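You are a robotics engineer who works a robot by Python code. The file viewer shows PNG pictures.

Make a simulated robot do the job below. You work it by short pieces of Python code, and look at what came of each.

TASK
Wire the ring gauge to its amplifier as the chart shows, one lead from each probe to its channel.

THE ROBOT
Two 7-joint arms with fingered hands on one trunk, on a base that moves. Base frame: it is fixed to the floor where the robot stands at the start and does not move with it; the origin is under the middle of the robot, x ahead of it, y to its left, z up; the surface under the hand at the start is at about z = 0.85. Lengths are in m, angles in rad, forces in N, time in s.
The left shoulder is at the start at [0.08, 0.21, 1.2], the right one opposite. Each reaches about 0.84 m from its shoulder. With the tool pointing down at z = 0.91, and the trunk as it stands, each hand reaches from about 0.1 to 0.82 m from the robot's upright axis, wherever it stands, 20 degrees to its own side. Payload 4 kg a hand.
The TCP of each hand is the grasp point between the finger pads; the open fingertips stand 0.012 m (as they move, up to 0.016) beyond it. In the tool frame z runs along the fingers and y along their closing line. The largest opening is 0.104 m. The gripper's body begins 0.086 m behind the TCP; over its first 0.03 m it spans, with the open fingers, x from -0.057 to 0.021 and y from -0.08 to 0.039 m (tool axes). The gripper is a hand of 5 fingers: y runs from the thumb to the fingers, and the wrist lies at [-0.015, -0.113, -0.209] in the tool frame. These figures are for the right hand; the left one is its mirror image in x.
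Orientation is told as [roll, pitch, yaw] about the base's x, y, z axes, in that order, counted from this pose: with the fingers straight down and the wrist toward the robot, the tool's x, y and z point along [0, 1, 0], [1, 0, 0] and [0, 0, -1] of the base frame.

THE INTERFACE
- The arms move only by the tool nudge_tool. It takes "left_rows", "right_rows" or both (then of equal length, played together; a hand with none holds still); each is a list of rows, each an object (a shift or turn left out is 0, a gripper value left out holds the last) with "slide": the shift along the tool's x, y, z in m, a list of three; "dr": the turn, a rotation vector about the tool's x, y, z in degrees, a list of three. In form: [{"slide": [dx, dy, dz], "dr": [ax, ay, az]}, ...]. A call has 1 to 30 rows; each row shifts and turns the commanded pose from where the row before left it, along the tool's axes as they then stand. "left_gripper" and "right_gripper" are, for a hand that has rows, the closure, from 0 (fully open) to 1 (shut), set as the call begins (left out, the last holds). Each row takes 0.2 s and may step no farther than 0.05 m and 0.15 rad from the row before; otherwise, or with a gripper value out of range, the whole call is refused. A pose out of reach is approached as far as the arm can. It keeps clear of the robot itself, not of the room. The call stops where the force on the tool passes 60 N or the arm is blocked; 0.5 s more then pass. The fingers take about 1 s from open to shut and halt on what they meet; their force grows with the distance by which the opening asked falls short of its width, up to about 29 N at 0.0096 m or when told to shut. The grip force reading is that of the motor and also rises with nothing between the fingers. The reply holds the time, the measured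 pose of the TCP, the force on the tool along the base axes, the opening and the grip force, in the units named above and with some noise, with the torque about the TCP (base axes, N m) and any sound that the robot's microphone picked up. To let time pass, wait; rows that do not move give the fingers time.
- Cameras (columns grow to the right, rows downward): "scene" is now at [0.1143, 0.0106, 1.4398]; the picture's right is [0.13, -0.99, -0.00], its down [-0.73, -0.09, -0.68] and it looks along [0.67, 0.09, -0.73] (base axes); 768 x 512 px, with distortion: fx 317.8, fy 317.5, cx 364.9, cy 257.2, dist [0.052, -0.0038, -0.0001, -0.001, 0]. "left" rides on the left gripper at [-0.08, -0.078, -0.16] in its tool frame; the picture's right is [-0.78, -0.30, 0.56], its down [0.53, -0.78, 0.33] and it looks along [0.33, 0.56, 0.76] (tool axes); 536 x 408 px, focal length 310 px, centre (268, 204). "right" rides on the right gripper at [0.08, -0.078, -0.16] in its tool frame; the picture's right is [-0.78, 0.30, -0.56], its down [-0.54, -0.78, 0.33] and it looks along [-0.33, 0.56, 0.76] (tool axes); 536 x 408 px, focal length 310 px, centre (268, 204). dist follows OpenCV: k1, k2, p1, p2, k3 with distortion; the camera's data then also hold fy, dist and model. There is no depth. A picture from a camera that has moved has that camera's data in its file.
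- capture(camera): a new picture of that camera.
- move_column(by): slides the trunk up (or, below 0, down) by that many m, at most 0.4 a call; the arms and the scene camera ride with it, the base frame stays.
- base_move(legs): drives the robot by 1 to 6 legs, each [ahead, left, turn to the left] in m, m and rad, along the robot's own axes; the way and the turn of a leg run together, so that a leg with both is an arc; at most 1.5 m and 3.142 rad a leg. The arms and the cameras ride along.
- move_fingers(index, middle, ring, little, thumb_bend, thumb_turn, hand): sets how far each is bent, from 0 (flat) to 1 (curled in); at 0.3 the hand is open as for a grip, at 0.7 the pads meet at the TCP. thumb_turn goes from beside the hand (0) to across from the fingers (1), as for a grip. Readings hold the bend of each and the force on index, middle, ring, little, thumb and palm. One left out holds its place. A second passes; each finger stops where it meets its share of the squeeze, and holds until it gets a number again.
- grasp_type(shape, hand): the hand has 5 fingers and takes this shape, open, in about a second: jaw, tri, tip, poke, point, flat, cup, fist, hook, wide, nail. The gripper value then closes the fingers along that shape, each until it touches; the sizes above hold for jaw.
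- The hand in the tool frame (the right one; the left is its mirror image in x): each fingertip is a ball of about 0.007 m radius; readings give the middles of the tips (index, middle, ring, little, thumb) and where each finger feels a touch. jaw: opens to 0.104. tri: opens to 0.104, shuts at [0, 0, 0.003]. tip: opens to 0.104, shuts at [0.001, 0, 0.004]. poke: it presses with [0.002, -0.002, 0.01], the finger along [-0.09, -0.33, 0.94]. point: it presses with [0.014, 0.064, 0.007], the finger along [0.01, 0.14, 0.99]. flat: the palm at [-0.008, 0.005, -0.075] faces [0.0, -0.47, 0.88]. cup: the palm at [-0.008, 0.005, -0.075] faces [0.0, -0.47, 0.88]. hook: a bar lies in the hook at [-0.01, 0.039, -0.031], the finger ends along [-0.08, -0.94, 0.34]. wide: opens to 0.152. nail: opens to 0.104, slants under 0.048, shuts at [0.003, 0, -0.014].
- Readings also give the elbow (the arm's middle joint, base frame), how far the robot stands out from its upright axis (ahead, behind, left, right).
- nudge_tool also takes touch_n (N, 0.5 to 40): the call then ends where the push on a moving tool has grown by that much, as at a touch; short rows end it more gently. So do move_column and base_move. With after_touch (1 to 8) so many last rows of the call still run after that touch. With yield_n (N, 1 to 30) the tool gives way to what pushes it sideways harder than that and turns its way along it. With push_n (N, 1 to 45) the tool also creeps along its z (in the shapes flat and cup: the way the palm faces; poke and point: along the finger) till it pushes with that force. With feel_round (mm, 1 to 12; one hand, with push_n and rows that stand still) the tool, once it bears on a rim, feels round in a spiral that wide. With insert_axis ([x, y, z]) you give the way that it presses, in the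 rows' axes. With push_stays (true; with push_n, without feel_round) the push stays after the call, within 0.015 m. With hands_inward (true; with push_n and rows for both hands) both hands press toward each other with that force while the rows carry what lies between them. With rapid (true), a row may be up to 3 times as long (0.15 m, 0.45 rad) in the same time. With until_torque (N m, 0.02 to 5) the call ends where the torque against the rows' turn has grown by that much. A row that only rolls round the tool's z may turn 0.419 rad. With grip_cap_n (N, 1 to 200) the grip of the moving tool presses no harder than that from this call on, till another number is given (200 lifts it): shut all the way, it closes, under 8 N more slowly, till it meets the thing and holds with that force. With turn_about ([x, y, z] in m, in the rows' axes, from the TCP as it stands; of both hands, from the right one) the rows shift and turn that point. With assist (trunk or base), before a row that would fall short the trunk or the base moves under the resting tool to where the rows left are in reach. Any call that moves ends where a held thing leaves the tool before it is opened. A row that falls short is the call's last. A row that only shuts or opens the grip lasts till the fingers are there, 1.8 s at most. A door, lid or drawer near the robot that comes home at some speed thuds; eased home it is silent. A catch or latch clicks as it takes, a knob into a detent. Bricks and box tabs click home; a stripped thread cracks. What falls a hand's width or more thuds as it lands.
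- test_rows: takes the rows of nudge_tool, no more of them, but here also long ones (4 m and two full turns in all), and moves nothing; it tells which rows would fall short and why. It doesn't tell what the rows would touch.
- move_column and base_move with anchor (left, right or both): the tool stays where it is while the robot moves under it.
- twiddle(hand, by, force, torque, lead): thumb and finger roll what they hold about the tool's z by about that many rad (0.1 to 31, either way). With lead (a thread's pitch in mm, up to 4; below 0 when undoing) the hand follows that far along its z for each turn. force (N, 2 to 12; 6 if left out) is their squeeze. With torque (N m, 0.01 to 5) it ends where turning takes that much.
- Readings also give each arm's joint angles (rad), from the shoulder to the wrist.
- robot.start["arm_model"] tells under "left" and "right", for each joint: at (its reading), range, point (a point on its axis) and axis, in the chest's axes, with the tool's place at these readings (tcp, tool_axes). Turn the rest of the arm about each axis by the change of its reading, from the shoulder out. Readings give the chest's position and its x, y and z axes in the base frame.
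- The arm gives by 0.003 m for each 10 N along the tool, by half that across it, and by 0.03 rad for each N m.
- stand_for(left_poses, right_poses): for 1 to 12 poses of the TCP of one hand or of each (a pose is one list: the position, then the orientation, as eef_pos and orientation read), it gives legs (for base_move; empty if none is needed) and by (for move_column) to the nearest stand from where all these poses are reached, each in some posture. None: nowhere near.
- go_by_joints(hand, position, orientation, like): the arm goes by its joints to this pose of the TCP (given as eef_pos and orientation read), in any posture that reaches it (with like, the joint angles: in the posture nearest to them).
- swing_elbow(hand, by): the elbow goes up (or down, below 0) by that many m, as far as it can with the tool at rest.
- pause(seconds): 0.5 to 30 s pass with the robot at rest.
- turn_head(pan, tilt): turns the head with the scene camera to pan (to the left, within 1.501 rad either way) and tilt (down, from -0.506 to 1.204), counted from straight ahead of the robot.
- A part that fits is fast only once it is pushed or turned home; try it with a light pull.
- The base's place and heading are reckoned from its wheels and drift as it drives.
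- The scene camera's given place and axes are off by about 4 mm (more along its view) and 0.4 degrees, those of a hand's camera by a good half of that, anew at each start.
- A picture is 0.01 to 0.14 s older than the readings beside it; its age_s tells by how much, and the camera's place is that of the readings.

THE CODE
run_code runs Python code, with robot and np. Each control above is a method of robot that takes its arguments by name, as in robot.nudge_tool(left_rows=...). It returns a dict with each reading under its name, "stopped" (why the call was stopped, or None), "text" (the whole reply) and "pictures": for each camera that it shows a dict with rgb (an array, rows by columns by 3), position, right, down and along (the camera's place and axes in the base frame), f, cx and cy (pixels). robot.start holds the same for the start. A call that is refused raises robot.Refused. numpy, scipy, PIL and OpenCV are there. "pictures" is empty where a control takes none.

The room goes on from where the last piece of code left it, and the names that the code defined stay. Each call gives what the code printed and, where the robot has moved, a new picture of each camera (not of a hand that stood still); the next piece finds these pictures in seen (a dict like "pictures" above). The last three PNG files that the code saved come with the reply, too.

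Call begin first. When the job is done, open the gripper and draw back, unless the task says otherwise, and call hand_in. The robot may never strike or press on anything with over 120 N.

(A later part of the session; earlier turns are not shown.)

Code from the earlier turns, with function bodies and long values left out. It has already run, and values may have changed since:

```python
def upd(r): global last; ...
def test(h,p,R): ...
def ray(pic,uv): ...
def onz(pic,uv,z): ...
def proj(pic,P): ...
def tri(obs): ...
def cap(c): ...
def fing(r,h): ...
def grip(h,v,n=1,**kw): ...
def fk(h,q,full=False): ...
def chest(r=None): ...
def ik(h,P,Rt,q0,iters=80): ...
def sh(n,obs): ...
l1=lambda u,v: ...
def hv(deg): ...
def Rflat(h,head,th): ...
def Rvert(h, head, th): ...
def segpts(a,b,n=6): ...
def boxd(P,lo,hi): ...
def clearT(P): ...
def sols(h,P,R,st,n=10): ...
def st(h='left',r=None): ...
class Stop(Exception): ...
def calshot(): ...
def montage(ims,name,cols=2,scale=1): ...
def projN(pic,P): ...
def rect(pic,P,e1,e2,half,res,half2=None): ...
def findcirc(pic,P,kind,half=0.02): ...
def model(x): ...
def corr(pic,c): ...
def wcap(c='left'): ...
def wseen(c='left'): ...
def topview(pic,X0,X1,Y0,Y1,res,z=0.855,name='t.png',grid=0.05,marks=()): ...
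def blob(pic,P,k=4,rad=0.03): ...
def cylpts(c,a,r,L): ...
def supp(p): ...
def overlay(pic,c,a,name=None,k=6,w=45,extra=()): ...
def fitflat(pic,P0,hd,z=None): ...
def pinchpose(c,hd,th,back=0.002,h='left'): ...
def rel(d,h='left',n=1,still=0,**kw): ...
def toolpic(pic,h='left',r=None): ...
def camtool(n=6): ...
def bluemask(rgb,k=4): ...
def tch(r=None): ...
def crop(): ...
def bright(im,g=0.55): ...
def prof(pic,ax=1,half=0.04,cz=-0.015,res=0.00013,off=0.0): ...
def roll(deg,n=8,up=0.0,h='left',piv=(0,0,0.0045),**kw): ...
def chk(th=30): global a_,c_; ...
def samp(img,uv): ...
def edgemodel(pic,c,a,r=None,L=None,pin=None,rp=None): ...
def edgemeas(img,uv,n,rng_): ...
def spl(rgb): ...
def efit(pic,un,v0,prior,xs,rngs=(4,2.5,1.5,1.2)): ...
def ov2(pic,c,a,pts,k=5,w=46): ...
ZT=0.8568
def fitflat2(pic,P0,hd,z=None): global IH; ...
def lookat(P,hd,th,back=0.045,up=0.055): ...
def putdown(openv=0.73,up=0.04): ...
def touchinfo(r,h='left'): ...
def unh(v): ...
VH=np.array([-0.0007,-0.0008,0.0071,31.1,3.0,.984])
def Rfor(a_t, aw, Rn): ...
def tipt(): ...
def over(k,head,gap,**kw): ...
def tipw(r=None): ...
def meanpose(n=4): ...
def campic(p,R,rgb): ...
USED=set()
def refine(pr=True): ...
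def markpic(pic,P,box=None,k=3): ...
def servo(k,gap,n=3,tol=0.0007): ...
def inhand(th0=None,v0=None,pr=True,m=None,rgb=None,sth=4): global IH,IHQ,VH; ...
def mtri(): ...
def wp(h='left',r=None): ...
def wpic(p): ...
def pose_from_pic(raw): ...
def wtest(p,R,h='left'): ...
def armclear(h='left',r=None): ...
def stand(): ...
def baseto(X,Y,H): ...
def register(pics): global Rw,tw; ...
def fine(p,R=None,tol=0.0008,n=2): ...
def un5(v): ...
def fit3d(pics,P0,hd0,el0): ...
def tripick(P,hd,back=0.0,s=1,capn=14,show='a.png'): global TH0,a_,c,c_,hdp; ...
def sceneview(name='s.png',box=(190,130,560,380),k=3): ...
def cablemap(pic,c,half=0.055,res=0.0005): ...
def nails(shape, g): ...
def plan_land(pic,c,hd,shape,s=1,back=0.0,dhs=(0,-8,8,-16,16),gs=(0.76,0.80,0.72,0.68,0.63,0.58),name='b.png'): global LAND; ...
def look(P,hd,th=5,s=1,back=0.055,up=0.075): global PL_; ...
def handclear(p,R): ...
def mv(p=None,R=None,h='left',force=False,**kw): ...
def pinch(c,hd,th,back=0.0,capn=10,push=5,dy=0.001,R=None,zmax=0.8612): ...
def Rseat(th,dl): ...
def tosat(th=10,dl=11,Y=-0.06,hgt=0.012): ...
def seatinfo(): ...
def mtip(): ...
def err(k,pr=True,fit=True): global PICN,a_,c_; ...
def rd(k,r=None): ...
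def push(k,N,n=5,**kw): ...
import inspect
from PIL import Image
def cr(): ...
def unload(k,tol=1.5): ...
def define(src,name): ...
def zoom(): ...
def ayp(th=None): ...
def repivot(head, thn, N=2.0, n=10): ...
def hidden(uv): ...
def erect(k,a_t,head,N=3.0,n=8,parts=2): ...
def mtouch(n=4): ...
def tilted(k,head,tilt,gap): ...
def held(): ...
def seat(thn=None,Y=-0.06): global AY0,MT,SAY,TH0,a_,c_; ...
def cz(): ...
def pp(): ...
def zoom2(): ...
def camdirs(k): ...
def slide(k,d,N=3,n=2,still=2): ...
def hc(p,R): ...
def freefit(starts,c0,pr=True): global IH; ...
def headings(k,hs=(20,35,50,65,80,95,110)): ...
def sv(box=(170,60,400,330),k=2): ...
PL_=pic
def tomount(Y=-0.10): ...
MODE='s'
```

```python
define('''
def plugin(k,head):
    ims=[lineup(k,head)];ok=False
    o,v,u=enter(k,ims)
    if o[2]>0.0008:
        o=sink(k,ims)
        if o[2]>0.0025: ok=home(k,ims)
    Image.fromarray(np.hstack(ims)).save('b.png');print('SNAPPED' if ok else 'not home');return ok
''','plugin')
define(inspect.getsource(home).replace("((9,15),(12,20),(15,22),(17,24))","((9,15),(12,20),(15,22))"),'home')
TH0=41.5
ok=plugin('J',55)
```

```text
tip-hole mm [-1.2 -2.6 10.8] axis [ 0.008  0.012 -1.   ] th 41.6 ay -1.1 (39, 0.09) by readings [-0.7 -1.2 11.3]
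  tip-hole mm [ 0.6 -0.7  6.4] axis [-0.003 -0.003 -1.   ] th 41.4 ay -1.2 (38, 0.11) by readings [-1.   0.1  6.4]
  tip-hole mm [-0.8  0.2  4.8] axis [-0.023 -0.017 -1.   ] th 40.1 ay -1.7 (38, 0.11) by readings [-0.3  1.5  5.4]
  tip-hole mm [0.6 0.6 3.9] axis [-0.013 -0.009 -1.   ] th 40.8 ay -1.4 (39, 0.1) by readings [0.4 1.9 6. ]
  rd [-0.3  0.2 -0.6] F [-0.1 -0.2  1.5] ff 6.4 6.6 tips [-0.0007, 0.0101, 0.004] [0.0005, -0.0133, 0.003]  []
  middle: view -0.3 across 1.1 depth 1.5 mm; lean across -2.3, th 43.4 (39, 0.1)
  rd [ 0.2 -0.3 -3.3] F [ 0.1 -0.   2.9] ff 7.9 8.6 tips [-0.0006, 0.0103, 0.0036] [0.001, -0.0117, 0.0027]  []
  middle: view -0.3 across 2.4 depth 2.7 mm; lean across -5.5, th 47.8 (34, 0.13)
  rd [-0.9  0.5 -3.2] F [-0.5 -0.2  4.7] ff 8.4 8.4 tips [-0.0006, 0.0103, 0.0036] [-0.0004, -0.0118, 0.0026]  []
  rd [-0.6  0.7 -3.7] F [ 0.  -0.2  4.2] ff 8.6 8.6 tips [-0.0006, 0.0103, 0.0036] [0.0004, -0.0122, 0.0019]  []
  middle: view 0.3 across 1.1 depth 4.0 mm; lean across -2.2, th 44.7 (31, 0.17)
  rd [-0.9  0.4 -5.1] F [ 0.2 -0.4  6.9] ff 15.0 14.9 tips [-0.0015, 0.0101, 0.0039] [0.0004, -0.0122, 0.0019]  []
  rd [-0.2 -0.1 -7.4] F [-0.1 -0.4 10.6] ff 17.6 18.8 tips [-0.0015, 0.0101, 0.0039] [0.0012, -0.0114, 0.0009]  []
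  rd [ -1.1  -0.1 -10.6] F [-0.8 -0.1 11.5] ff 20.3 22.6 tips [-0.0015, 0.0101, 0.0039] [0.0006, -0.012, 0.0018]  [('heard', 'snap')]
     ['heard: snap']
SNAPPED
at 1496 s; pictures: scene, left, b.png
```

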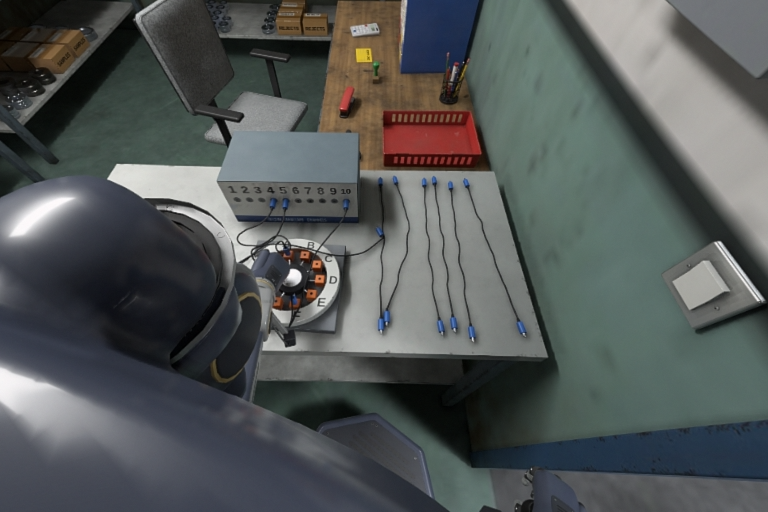

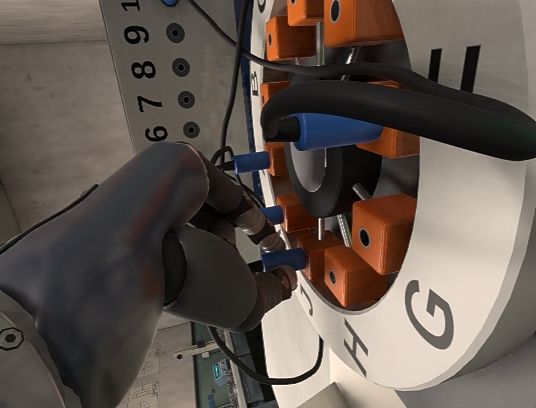

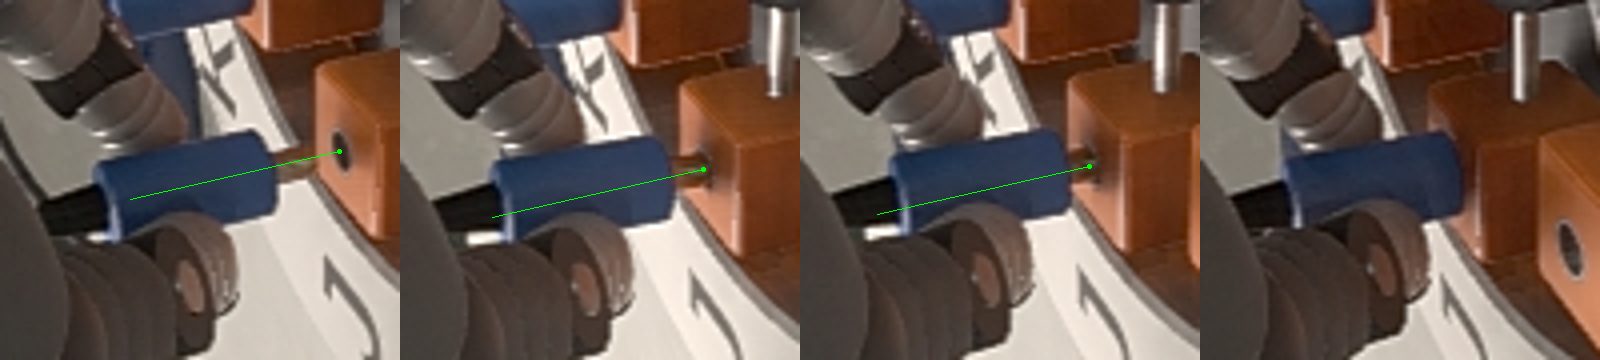

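```python
letgo('J',0.80)
mv([0.68,0.03,1.05],Rflat('left',-95,-10),q=True)
mv([0.72,-0.14,1.0],Rflat('left',-30,8),q=True)
c,hd=look([0.81,-0.165],15,th=8)
ims=[IH]
print(plan_land(PL_,c,hd,'tip',back=0.002));ims.append(LAND)
montage(ims,'b.png',2)
for h in (hd,hd-10): print([o for o in handclear(*pinchpose(c,h,8)) if o[1]!='table'][:2],wtest(*pinchpose(c,h,8)))
```

```text
rd [-2.2  0.6 -9. ] F [ 0.9 -0.6  0.6] ff 20.4 19.8 tips [-0.0015, 0.0101, 0.0039] [-0.0024, -0.0121, 0.0026]  []
  t 1503.4 gap 0.0206 ff [0.1, 0.1, 0.0, 0.1, 0.1, 0.0] touch [] tips [0.0002, 0.0179, 0.0037] [-0.0009, -0.0175, 0.003] F [ 0.3 -0.3  0.1]
flat [ 0.8186 -0.1661  0.8568] hd 23.5 (45, 0.19)
land: clear 7.0 mm heading 23.5 closure 0.76
(np.float64(23.548259851227158), 0.76, np.float64(0.007))
[(0.0482, 'amp', 'iPIP'), (0.0507, 'plug10', 'iMCP')] left hand would fall short: row 1 (row 1: joint 4 at its end (1 is at the shoulder); short by 0.017 m and 0.035 rad; the last pose is in reach with the trunk moved by -0.05 m; with assist the robot looks for a place from which the rows are in reach)
[(0.0421, 'amp', 'iPIP'), (0.0476, 'plug10', 'iMCP')] every row is in reach
at 1513 s; pictures: scene, left, b.png
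```

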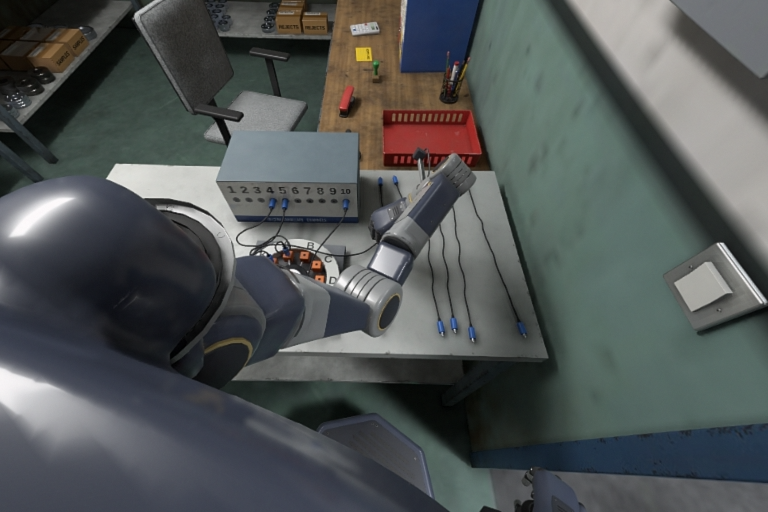

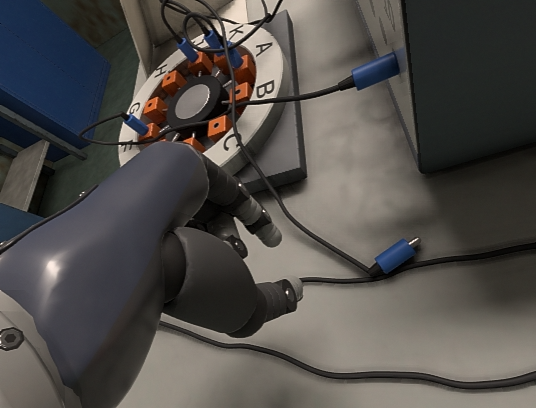

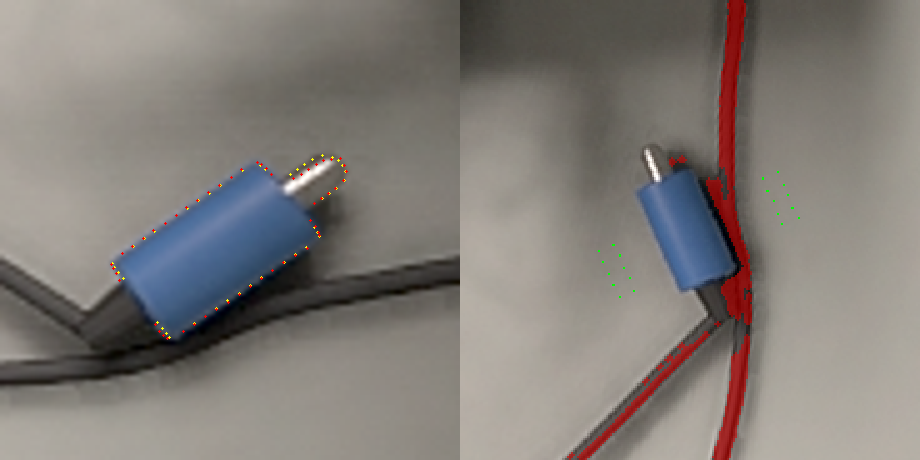

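```python
def column(by):
    r=upd(robot.move_column(by=by));print(r['stopped'],stand())
rel([0,0,.05],n=2);column(-0.05)
c,hd=look(c,hd,th=8)
pick(c,hd,g=0.76);i0=IH
rel([0,0,.02],n=2);column(0.05);held()
tomount(-0.07);tch()
seatedge(37,-0.04)
```

```text
None [ 0.1734 -0.117  -0.5928  1.2968]
flat [ 0.8187 -0.1653  0.8568] hd 22.6 (48, 0.34)
  pp [ 0.8183 -0.1631  0.8584] F [ 0.  -0.2  3.7] ff [1.1, 0.0, 0.1, 0.0, 4.0, 0.1] touch [(0, [0.002, 0.0196, 0.0125]), (4, [0.0061, -0.021, 0.0109])] 
  off [0.0013 0.0026 0.    ]
  pp [ 0.8174 -0.1646  0.8588] F [ 0.3 -0.3  5.7] ff [3.0, 0.0, 0.1, 0.1, 6.7, 0.0] touch [(0, [-0.0008, 0.0049, 0.0044]), (4, [0.0042, -0.0135, 0.0092])] 
  pp [ 0.8191 -0.1635  0.8706] F [-0.5 -0.2 -1. ] ff [8.7, 0.1, 0.0, 0.0, 9.0, 0.0] touch [(0, [-0.0007, 0.0057, 0.0049]), (4, [-0.0001, -0.0092, 0.0039])] 
inhand c [ 0.0011 -0.0027  0.007 ] th 5.1 ay -4.0 k 0.999 ahead -0.0012 lat [ 0.0002 -0.0008  0.0011] (35, 0.15) tip [-0.021  -0.0043  0.009 ]
None [ 0.1734 -0.117  -0.5928  1.3475]
  t 1534.8 gap 0.0044 ff [8.7, 0.1, 0.1, 0.0, 8.9, 0.0] touch [(0, [-0.0014, 0.0044, 0.0044]), (4, [0.0005, -0.0102, 0.0041])] tips [-0.0016, 0.0086, 0.0056] [0.0005, -0.0133, 0.004] F [-0.6  0.3 -1.5]
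inhand c [ 0.0004 -0.0031  0.0068] th 8.4 ay -2.5 k 1.000 ahead 0.0007 lat [-0.     -0.0003 -0.0003] (30, 0.2) tip [-0.0216 -0.004   0.0101]
  pp [ 0.8594 -0.0398  1.0205] F [0.2 0.2 1.1] ff [4.3, 0.1, 0.0, 0.0, 4.5, 0.0] touch [(0, [0.0006, 0.0047, 0.0071]), (4, [-0.0004, -0.0083, 0.0051])] stopped in row 8 (left hand): the force on the tool changed by as much as was asked; the c
  pp [ 0.8603 -0.0397  1.0197] F [ 0.7 -0.3  1.9] ff [5.0, 0.0, 0.0, 0.0, 4.7, 0.0] touch [(0, [-0.0004, 0.0052, 0.0064]), (4, [-0.0003, -0.0077, 0.0054])] 
  pp [ 0.8596 -0.0393  1.0196] F [0.3 0.1 0.8] ff [4.9, 0.0, 0.1, 0.0, 4.7, 0.0] touch [(0, [0.0003, 0.0064, 0.0057]), (4, [0.0011, -0.0078, 0.0035])] 
  pp [ 0.8601 -0.039   1.0197] F [-0.4  0.5  1.6] ff [4.8, 0.1, 0.0, 0.0, 4.7, 0.0] touch [(0, [0.0009, 0.0041, 0.0057]), (4, [0.0006, -0.0082, 0.004])] 
inhand c [ 0.0009 -0.003   0.006 ] th 36.7 ay -3.1 k 0.999 ahead -0.0008 lat [ 0.0009 -0.0014  0.001 ] (38, 0.14) tip [-0.0169 -0.0042  0.0192]
  plug at [ 0.8577 -0.0399  1.0165] [-0.0498 -0.9987 -0.0039]
  pp [ 0.8594 -0.039   1.0185] F [0.4 0.  3.3] ff [6.3, 0.0, 0.1, 0.0, 5.1, 0.1] touch [(0, [0.0001, 0.006, 0.0057]), (4, [0.0009, -0.0081, 0.0046])] 
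  pp [ 0.8594 -0.039   1.0181] F [0.5 0.2 5.5] ff [6.7, 0.0, 0.0, 0.0, 5.5, 0.0] touch [(0, [0.0001, 0.0058, 0.0047]), (4, [-0.0002, -0.0086, 0.0044])] 
  pp [ 0.8585 -0.0388  1.0187] F [0.6 0.  7.1] ff [7.2, 0.0, 0.1, 0.0, 5.4, 0.1] touch [(0, [-0.0002, 0.0062, 0.0061]), (4, [0.0001, -0.0079, 0.0038])] 
  pp [ 0.8585 -0.0383  1.0178] F [0.6 0.3 7.3] ff [8.5, 0.0, 0.1, 0.0, 4.6, 0.1] touch [(0, [0.0014, 0.0098, 0.0089]), (4, [0.0003, -0.0084, 0.0037])] 
  t 1551.0 gap 0.0038 ff [4.8, 0.0, 0.1, 0.0, 4.9, 0.0] touch [(0, [-0.0003, 0.0047, 0.0045]), (4, [0.0005, -0.0099, 0.0041])] tips [-0.001, 0.0088, 0.0049] [0.001, -0.0153, 0.0032] F [ 0.3 -0.6 -0.4]
MT [-0.0003 -0.0021  0.0041] [ 0.     -0.0029  0.0044]
inhand c [ 0.0004 -0.0031  0.0054] th 37.5 ay -3.8 k 0.999 ahead 0.0003 lat [ 0.0009 -0.001   0.0011] (35, 0.24) tip [-0.0172 -0.0046  0.0189]
at 1553 s; pictures: scene, left, b.png
```

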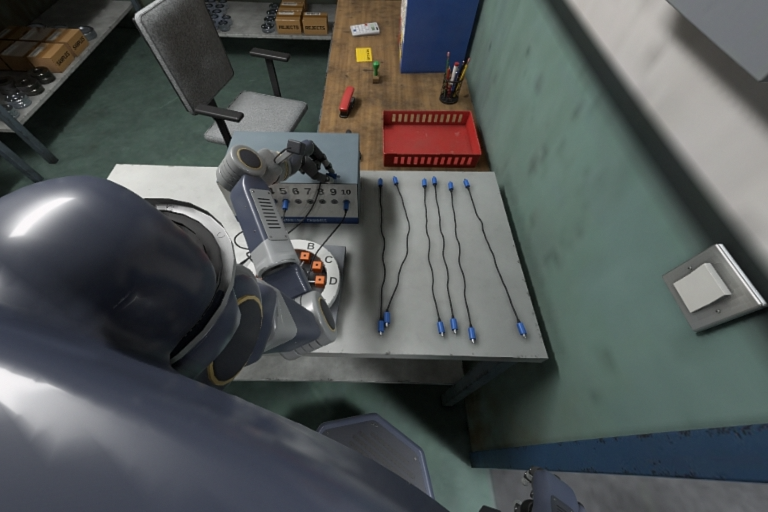

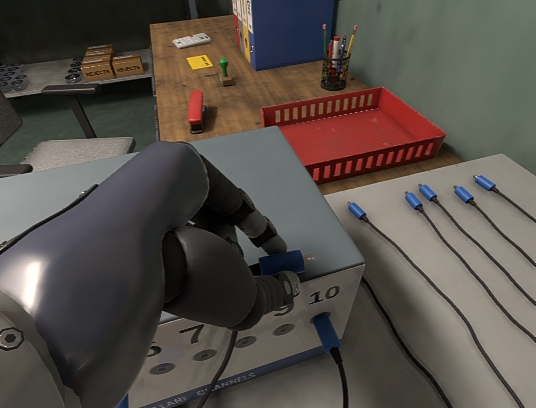

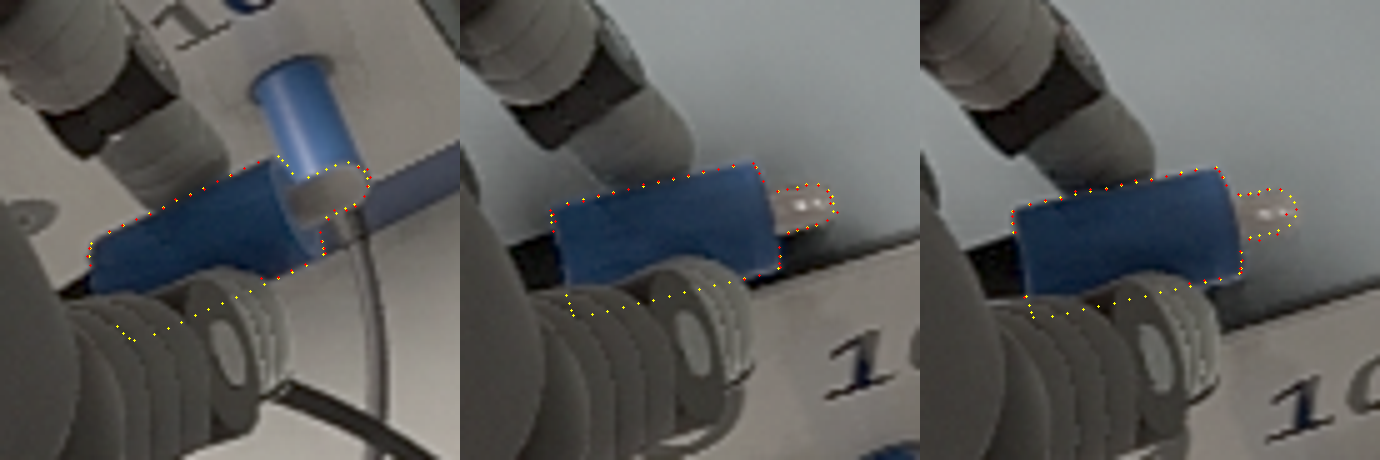

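```python
import inspect
st()
print(MODE, USED)
```

```text
l t 1552.5 stop None p [ 0.8569 -0.0375  1.0359] z [ 0.15 -0.6  -0.78] F [-0.3 -0.3  0.8] gap 0.0043 gf 3.1 clr (0.136, 'chart') el [ 0.46 -0.02  1.07] q [ 0.35  0.43  0.66  1.52  0.6  -1.3  -0.26]
p {4, 5, 'A', 10, 'F', 'K', 'J'}
at 1553 s; pictures: none, as the robot has not moved
```

```python
MODE='s'
mv([0.80,-0.04,1.05]); mv([0.78,-0.01,1.01],Rflat('left',-10,34)); mv(*over(8,0,0.035)); MT=mtouch(3).mean(0); st(); err(8)
```

```text
l t 1553.5 stop None p [ 0.8012 -0.0375  1.0501] z [ 0.15 -0.6  -0.78] F [ 0.  -0.7 -0.5] gap 0.0043 gf 3.1 clr (0.133, 'chart') el [ 0.41 -0.02  1.06] q [ 0.3   0.26  0.68  1.76  0.67 -1.36 -0.18]
l t 1557.9 stop None p [ 0.779  -0.0107  1.0107] z [ 0.55 -0.1  -0.83] F [-0.3 -0.4  0.1] gap 0.0043 gf 2.7 clr (0.223, 'table') el [ 0.38 -0.01  1.05] q [-0.13  0.15  0.37  1.81 -0.78 -1.49  1.82]
l t 1558.9 stop None p [ 0.7917 -0.0057  0.9484] z [ 0.61  0.04 -0.79] F [-0.3 -0.2 -0.9] gap 0.0043 gf 3.2 clr (0.213, 'amp') el [ 0.39 -0.02  1.05] q [-0.15  0.19  0.37  1.51 -0.93 -1.46  2.23]
l t 1559.8 stop None p [ 0.7907 -0.0055  0.948 ] z [ 0.61  0.04 -0.79] F [-0.2 -0.3  0.1] gap 0.0043 gf 3.2 clr (0.214, 'amp') el [ 0.39 -0.02  1.05] q [-0.15  0.19  0.37  1.52 -0.92 -1.46  2.22]
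  tip-hole mm [-36.3   2.8  -3. ] axis [ 0.996 -0.021 -0.081] th 42.0 ay -4.3 (30, 0.34) by readings [-34.9   1.8  -2.4]
at 1560 s; pictures: scene, left
```

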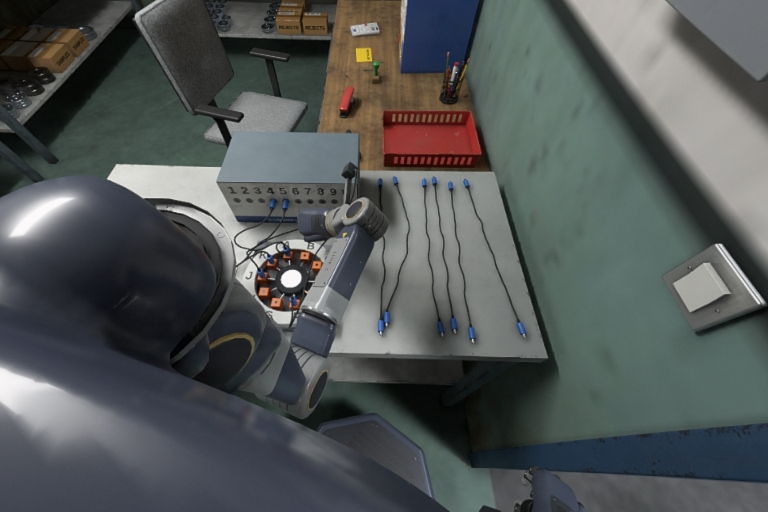

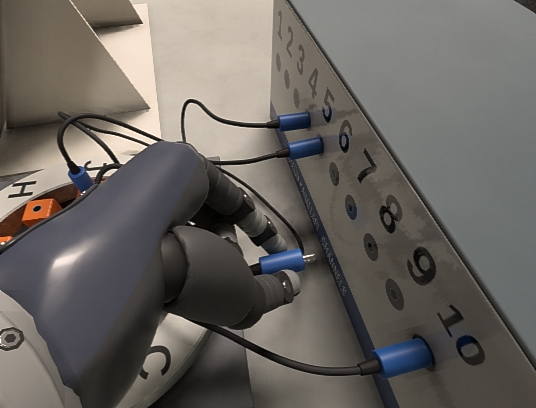

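```python
TH0=VH[3]; 
r=plugin(8,0); print(r); st()
```

```text
tip-hole mm [-15.6   0.3   1.2] axis [ 0.995 -0.01   0.098] th 36.3 ay -4.5 (30, 0.22) by readings [-15.   -0.9   2.3]
  tip-hole mm [-7.   0.6 -1.9] axis [ 0.998 -0.021 -0.055] th 39.8 ay -5.4 (27, 0.3) by readings [-4.6  0.9 -3.4]
  tip-hole mm [-2.6  1.1  1.9] axis [1.    0.003 0.007] th 36.2 ay -3.9 (34, 0.16) by readings [-2.4 -0.7  1.6]
  tip-hole mm [-6.  -0.8  1.9] axis [1.    0.003 0.024] th 35.1 ay -4.0 (33, 0.16) by readings [-4.4 -1.   1.3]
  rd [ 3.  -0.6  0.7] F [-1.4 -0.1 -0.1] ff 5.1 4.6 tips [-0.0012, 0.0103, 0.0056] [-0.0001, -0.0145, 0.0045]  []
  middle: view 1.2 across -0.4 depth 1.0 mm; lean across 1.1, th 38.4 (32, 0.19)
  rd [ 4.3 -0.5  0.8] F [-2.6  0.1 -0.4] ff 10.9 10.3 tips [-0.0024, 0.0087, 0.0053] [-0.0001, -0.0149, 0.0031]  []
  middle: view -0.3 across 0.7 depth 4.2 mm; lean across -1.2, th 38.6 (30, 0.23)
  rd [ 8.  -1.1  1.8] F [-5.3  1.  -0. ] ff 17.0 17.0 tips [-0.0006, 0.0087, 0.0051] [0.0014, -0.013, 0.0029]  []
  rd [ 9.3 -0.   1.5] F [-9.1  0.1 -0.1] ff 21.6 21.8 tips [-0.0004, 0.0088, 0.0043] [0.0014, -0.013, 0.0029]  []
  rd [13.3 -0.1  1.3] F [-10.8   0.1  -0.1] ff 22.1 23.4 tips [-0.0004, 0.0088, 0.0043] [0.0013, -0.0124, 0.0032]  [('heard', 'snap')]
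     ['heard: snap']
SNAPPED
True
l t 1573.8 stop None p [ 0.8391 -0.007   0.9488] z [ 0.59  0.05 -0.81] F [-14.4  -0.5  -0.2] gap 0.0033 gf 21.9 clr (0.17, 'amp') el [ 0.43 -0.05  1.06] q [-0.06  0.37  0.39  1.31 -0.97 -1.4   2.18]
at 1574 s; pictures: scene, left, b.png
```

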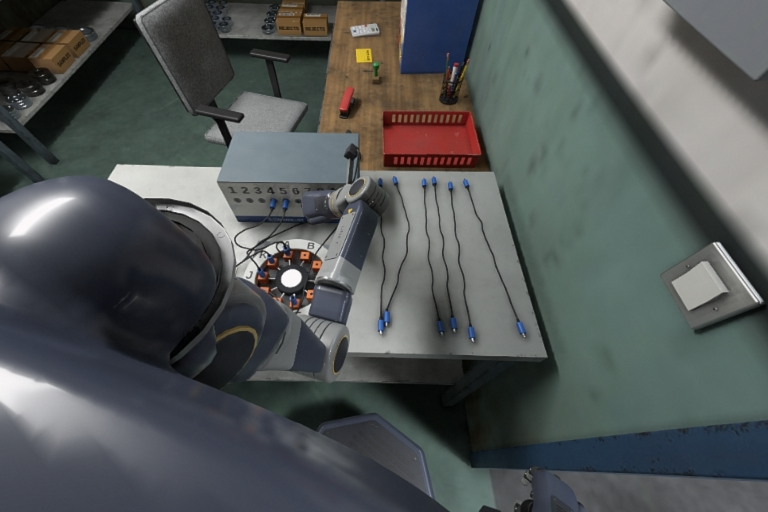

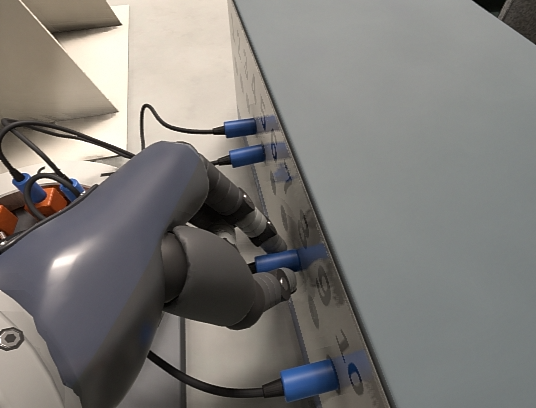

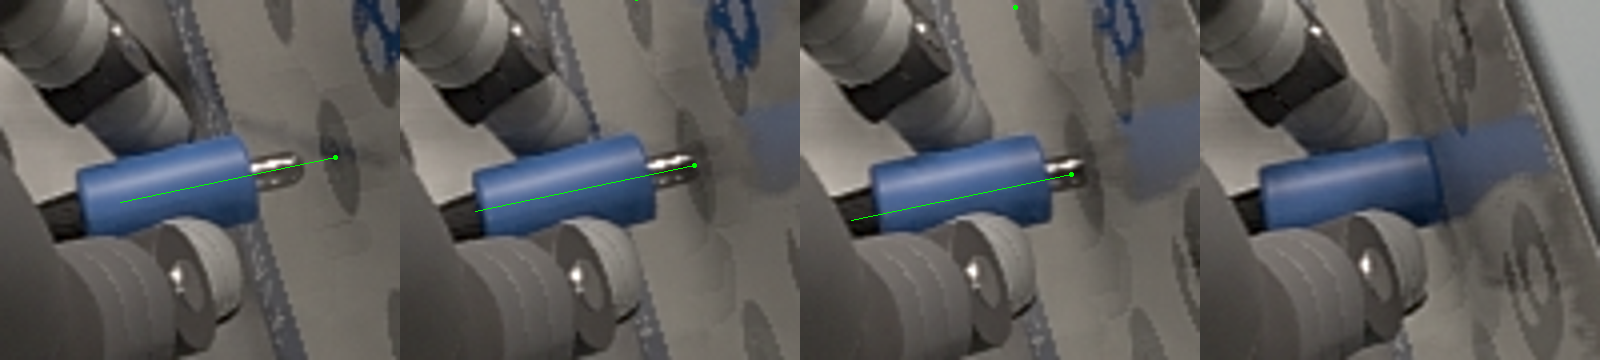

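```python
letgo(8,0.82); survey(); print(USED)
```

```text
rd [11.8 -1.8  0.6] F [-1.5  0.7 -0.4] ff 21.7 21.8 tips [-0.0009, 0.0094, 0.0054] [-0.0015, -0.0134, 0.0023]  []
  t 1582.3 gap 0.0198 ff [0.0, 0.0, 0.0, 0.0, 0.0, 0.0] touch [] tips [-0.0009, 0.017, 0.0036] [0.0, -0.0174, 0.0032] F [-0.4 -0.5  0.3]
refine ['C', 'D', 'E', 'G', 'H', 2, 3, 6, 7, 9] [ 0.0014  0.     -0.0008  0.0007 -0.0002  0.0022] res 0.14
{4, 5, 'A', 8, 10, 'F', 'K', 'J'}
at 1589 s; pictures: scene, left, t.png
```

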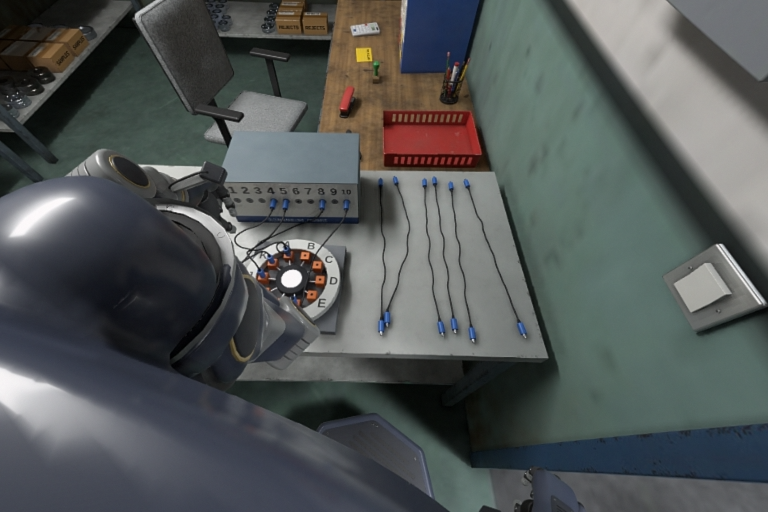

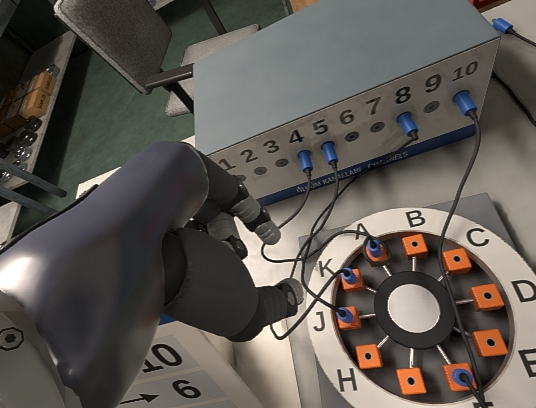

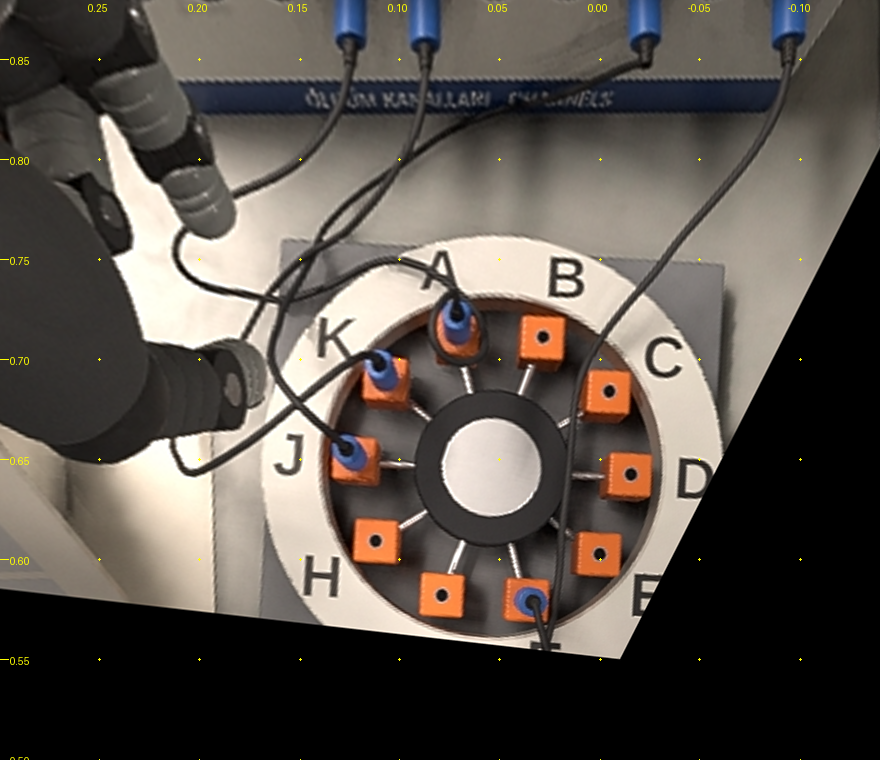

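```python
mv([0.64,-0.05,1.05],Rflat('left',-120,8),q=True)
c,hd=look([0.545,-0.168,ZT],-180,th=8)
topview(PL_,0.48,0.70,-0.28,-0.08,0.0004,z=ZT,name='t.png',marks=[c])
Image.fromarray(IH).save('b.png')
```

```text
flat [ 0.5408 -0.1653  0.8568] hd -181.5 (46, 0.16)
at 1596 s; pictures: scene, left, t.png, b.png
```

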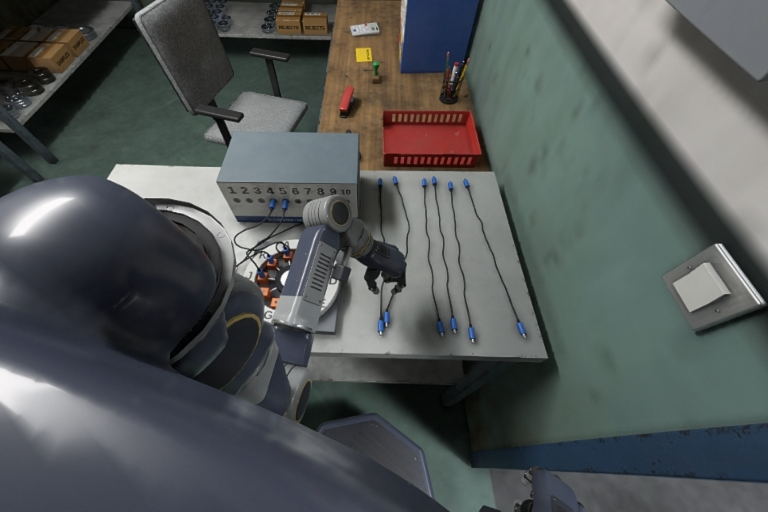

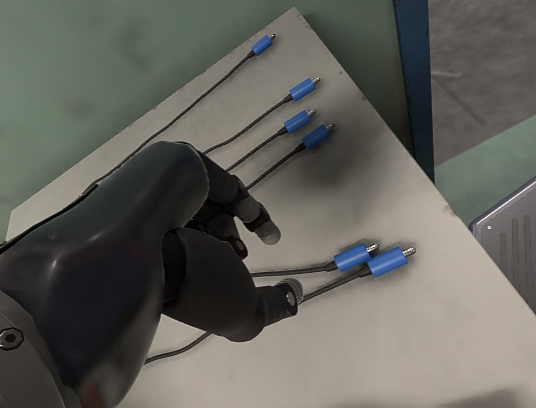

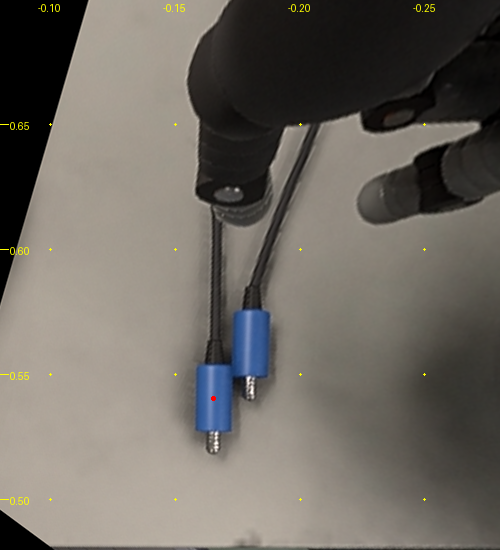

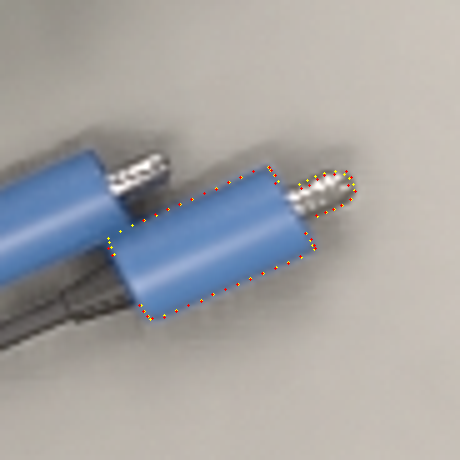

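```python
grip('left',0.78,n=1)
pinch(c,hd,8,back=-0.0105,capn=6,R=Rflat('left',hd,8))
r=rel([0,0,.004],n=2);r=rel([-0.012,0.030,0],n=5);touchinfo(r)
r=rel([0,0,-.008],n=5,touch_n=1.5);rel([0,0,.001]);grip('left',0.76,n=2);rel([0,0,.04],n=3)
c,hd=look(c+[-0.012,0.030,0],-180,th=8)
Image.fromarray(IH).save('b.png')
```

```text
pp [ 0.5297 -0.1661  0.8592] F [0.1 0.6 4.2] ff [0.8, 0.0, 0.0, 0.1, 4.6, 0.1] touch [(0, [0.0006, 0.0206, 0.0119]), (4, [0.0063, -0.0215, 0.0107])] 
  off [-0.0001  0.0001  0.    ]
  pp [ 0.5312 -0.1654  0.8587] F [-0.   1.4  5.2] ff [4.4, 0.1, 0.1, 0.1, 6.9, 0.0] touch [(0, [-0.0005, 0.0049, 0.0042]), (4, [0.0025, -0.0126, 0.0072])] 
  pp [ 0.5181 -0.1358  0.8607] F [-0.3  0.2  0.1] ff [5.6, 0.0, 0.1, 0.0, 5.6, 0.0] touch [(0, [-0.0011, 0.0046, 0.0047]), (4, [0.0002, -0.0085, 0.0051])] 
flat [ 0.529  -0.1363  0.8568] hd -184.2 (50, 0.07)
at 1612 s; pictures: scene, left, b.png
```

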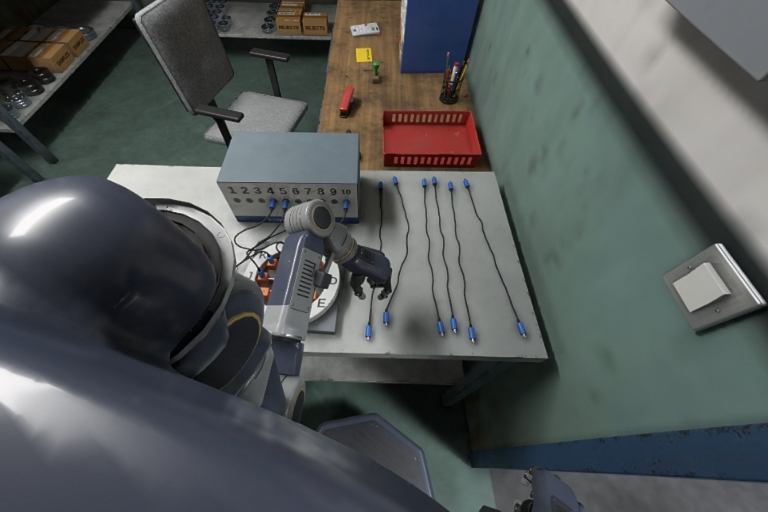

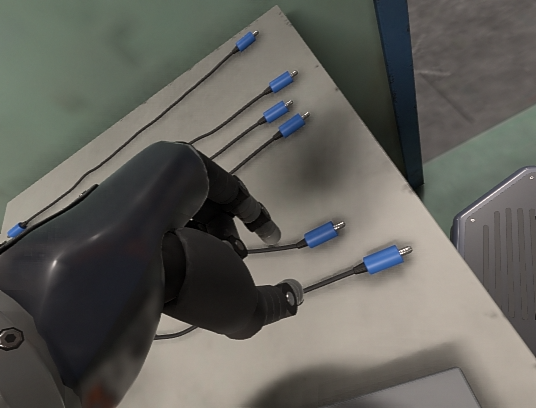

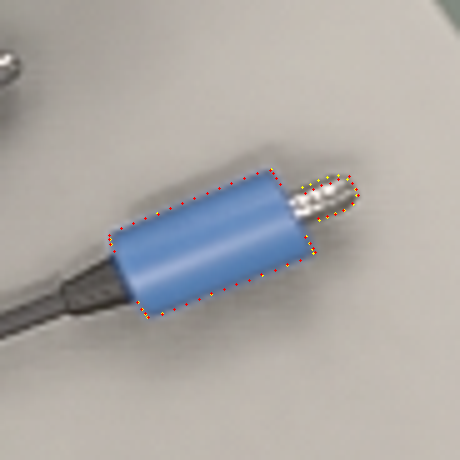

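```python
print(VH)
U0=set(USED)
for k in 'HG':
    print(k);headings(k,(-10,5,20,35,50,65,80,95,110,125)); USED.add(k)
USED.clear();USED.update(U0)
```

```text
[ 0.0002 -0.0028  0.0038 38.6339 -4.7719  0.9999]
H
-10 [(0.0254, 'chart', 'tMP'), (0.0308, 'plugF', 'iPIP'), (0.0383, 'plate', 'iDIP')] [(0.03, 0.15, 'chart')]
5 [(0.0195, 'plugF', 'iPIP'), (0.0376, 'chart', 'tMP'), (0.0383, 'plate', 'iDIP')] []
20 [(0.0137, 'plugF', 'iPIP'), (0.0383, 'plate', 'iDIP'), (0.0486, 'plugJ', 'iDIP')] [(0.07, 0.2, 'chart')]
35 [(0.0071, 'plugF', 'iMCP'), (0.0383, 'plate', 'iDIP'), (0.0424, 'plugJ', 'iDIP')] [(0.03, 0.21, 'table')]
50 [(0.0046, 'plugF', 'iMCP'), (0.0353, 'plugJ', 'iDIP'), (0.0383, 'plate', 'iDIP')] [(0.38, 0.21, 'table')]
65 [(0.0151, 'plugF', 'palm'), (0.0273, 'plugJ', 'iDIP'), (0.0383, 'plate', 'iDIP')] [(0.42, 0.2, 'table')]
80 [(0.0097, 'plugF', 'tCMC'), (0.0188, 'plugJ', 'iDIP'), (0.0383, 'plate', 'iDIP')] [(0.58, 0.2, 'table')]
95 [(0.0037, 'plugF', 'tCMC'), (0.0098, 'plugJ', 'iDIP'), (0.0334, 'plugK', 'iPIP')] [(0.69, 0.19, 'table')]
110 [(0.0009, 'plugJ', 'iDIP'), (0.0039, 'plugF', 'tMP'), (0.0215, 'plugK', 'iPIP')] [(0.6, 0.19, 'table')]
125 [(-0.006, 'plugJ', 'iDIP'), (0.0094, 'plugF', 'tMP'), (0.0142, 'plugK', 'iPIP')] [(0.38, 0.19, 'table')]
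G
-10 [(0.008, 'plugF', 'iDIP'), (0.0226, 'plugH', 'tIP'), (0.0383, 'plate', 'iDIP')] [(0.06, 0.17, 'chart')]
5 [(-0.0007, 'plugF', 'iDIP'), (0.0313, 'plugH', 'tIP'), (0.0383, 'plate', 'iDIP')] [(0.34, 0.2, 'chart')]
20 [(-0.0067, 'plugF', 'iDIP'), (0.0383, 'plate', 'iDIP'), (0.0393, 'plugH', 'tIP')] [(0.14, 0.22, 'table')]
35 [(-0.0059, 'plugF', 'iPIP'), (0.0383, 'plate', 'iDIP'), (0.0463, 'plugH', 'tIP')] [(0.04, 0.22, 'table')]
50 [(-0.0041, 'plugF', 'iPIP'), (0.0383, 'plate', 'iDIP'), (0.0508, 'plugH', 'iDIP')] [(0.05, 0.22, 'table')]
65 [(0.0057, 'plugF', 'iPIP'), (0.0383, 'plate', 'iDIP'), (0.045, 'plugH', 'iDIP')] [(0.35, 0.21, 'table')]
80 [(0.009, 'plugF', 'mDIP'), (0.0383, 'plate', 'iDIP'), (0.0383, 'plugH', 'iDIP')] [(0.51, 0.2, 'table')]
95 [(0.0098, 'plugF', 'mDIP'), (0.0306, 'plugH', 'iDIP'), (0.0383, 'plate', 'iDIP')] [(0.64, 0.19, 'table')]
110 [(0.0022, 'plugF', 'tMP'), (0.0223, 'plugH', 'iDIP'), (0.0383, 'plate', 'iDIP')] [(0.43, 0.19, 'table')]
125 [(-0.0032, 'plugF', 'tMP'), (0.0134, 'plugH', 'iDIP'), (0.0372, 'plugJ', 'iDIP')] [(0.06, 0.18, 'chart')]
at 1612 s; pictures: none, as the robot has not moved
```

```python
pick(c,hd,g=0.76)
Image.fromarray(IH).save('b.png')
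mv([0.50,-0.145,0.91],step=0.02,q=True);held()
mv([0.45,-0.20,0.96],Rflat('left',-175,10),step=0.02,q=True);held()
mv([0.385,-0.29,0.98],Rflat('left',-165,12),step=0.02);held()
sceneview()
```

```text
pp [ 0.5316 -0.1367  0.859 ] F [ 0.1 -0.3  4.3] ff [0.6, 0.0, 0.0, 0.1, 5.9, 0.0] touch [(0, [-0.0021, 0.022, 0.0128]), (4, [0.0056, -0.0207, 0.0115])] 
  off [0.0011 0.0006 0.    ]
  pp [ 0.5335 -0.1363  0.8594] F [0.6 1.9 6.8] ff [4.5, 0.0, 0.1, 0.0, 9.2, 0.1] touch [(0, [0.0, 0.0051, 0.0051]), (4, [0.0028, -0.0133, 0.0077])] 
  pp [ 0.5315 -0.1374  0.8717] F [0.1 0.6 0.2] ff [7.8, 0.0, 0.0, 0.0, 7.6, 0.0] touch [(0, [-0.0012, 0.0053, 0.005]), (4, [0.0, -0.0082, 0.0044])] 
inhand c [-0.003  -0.0026  0.007 ] th 6.5 ay -3.5 k 0.999 ahead 0.0025 lat [ 0.0002 -0.0008  0.001 ] (41, 0.08) tip [-0.025  -0.0039  0.0096]
l t 1625.3 stop None p [ 0.3857 -0.2894  0.9809] z [-0.19 -0.05 -0.98] F [-0.3  0.4 -0.7] gap 0.0072 gf 3.3 clr (0.282, 'table') el [0.29 0.09 1.06] q [-0.13 -0.28 -0.47  2.17  0.14 -1.3  -0.09]
at 1625 s; pictures: scene, left, b.png, s.png
```

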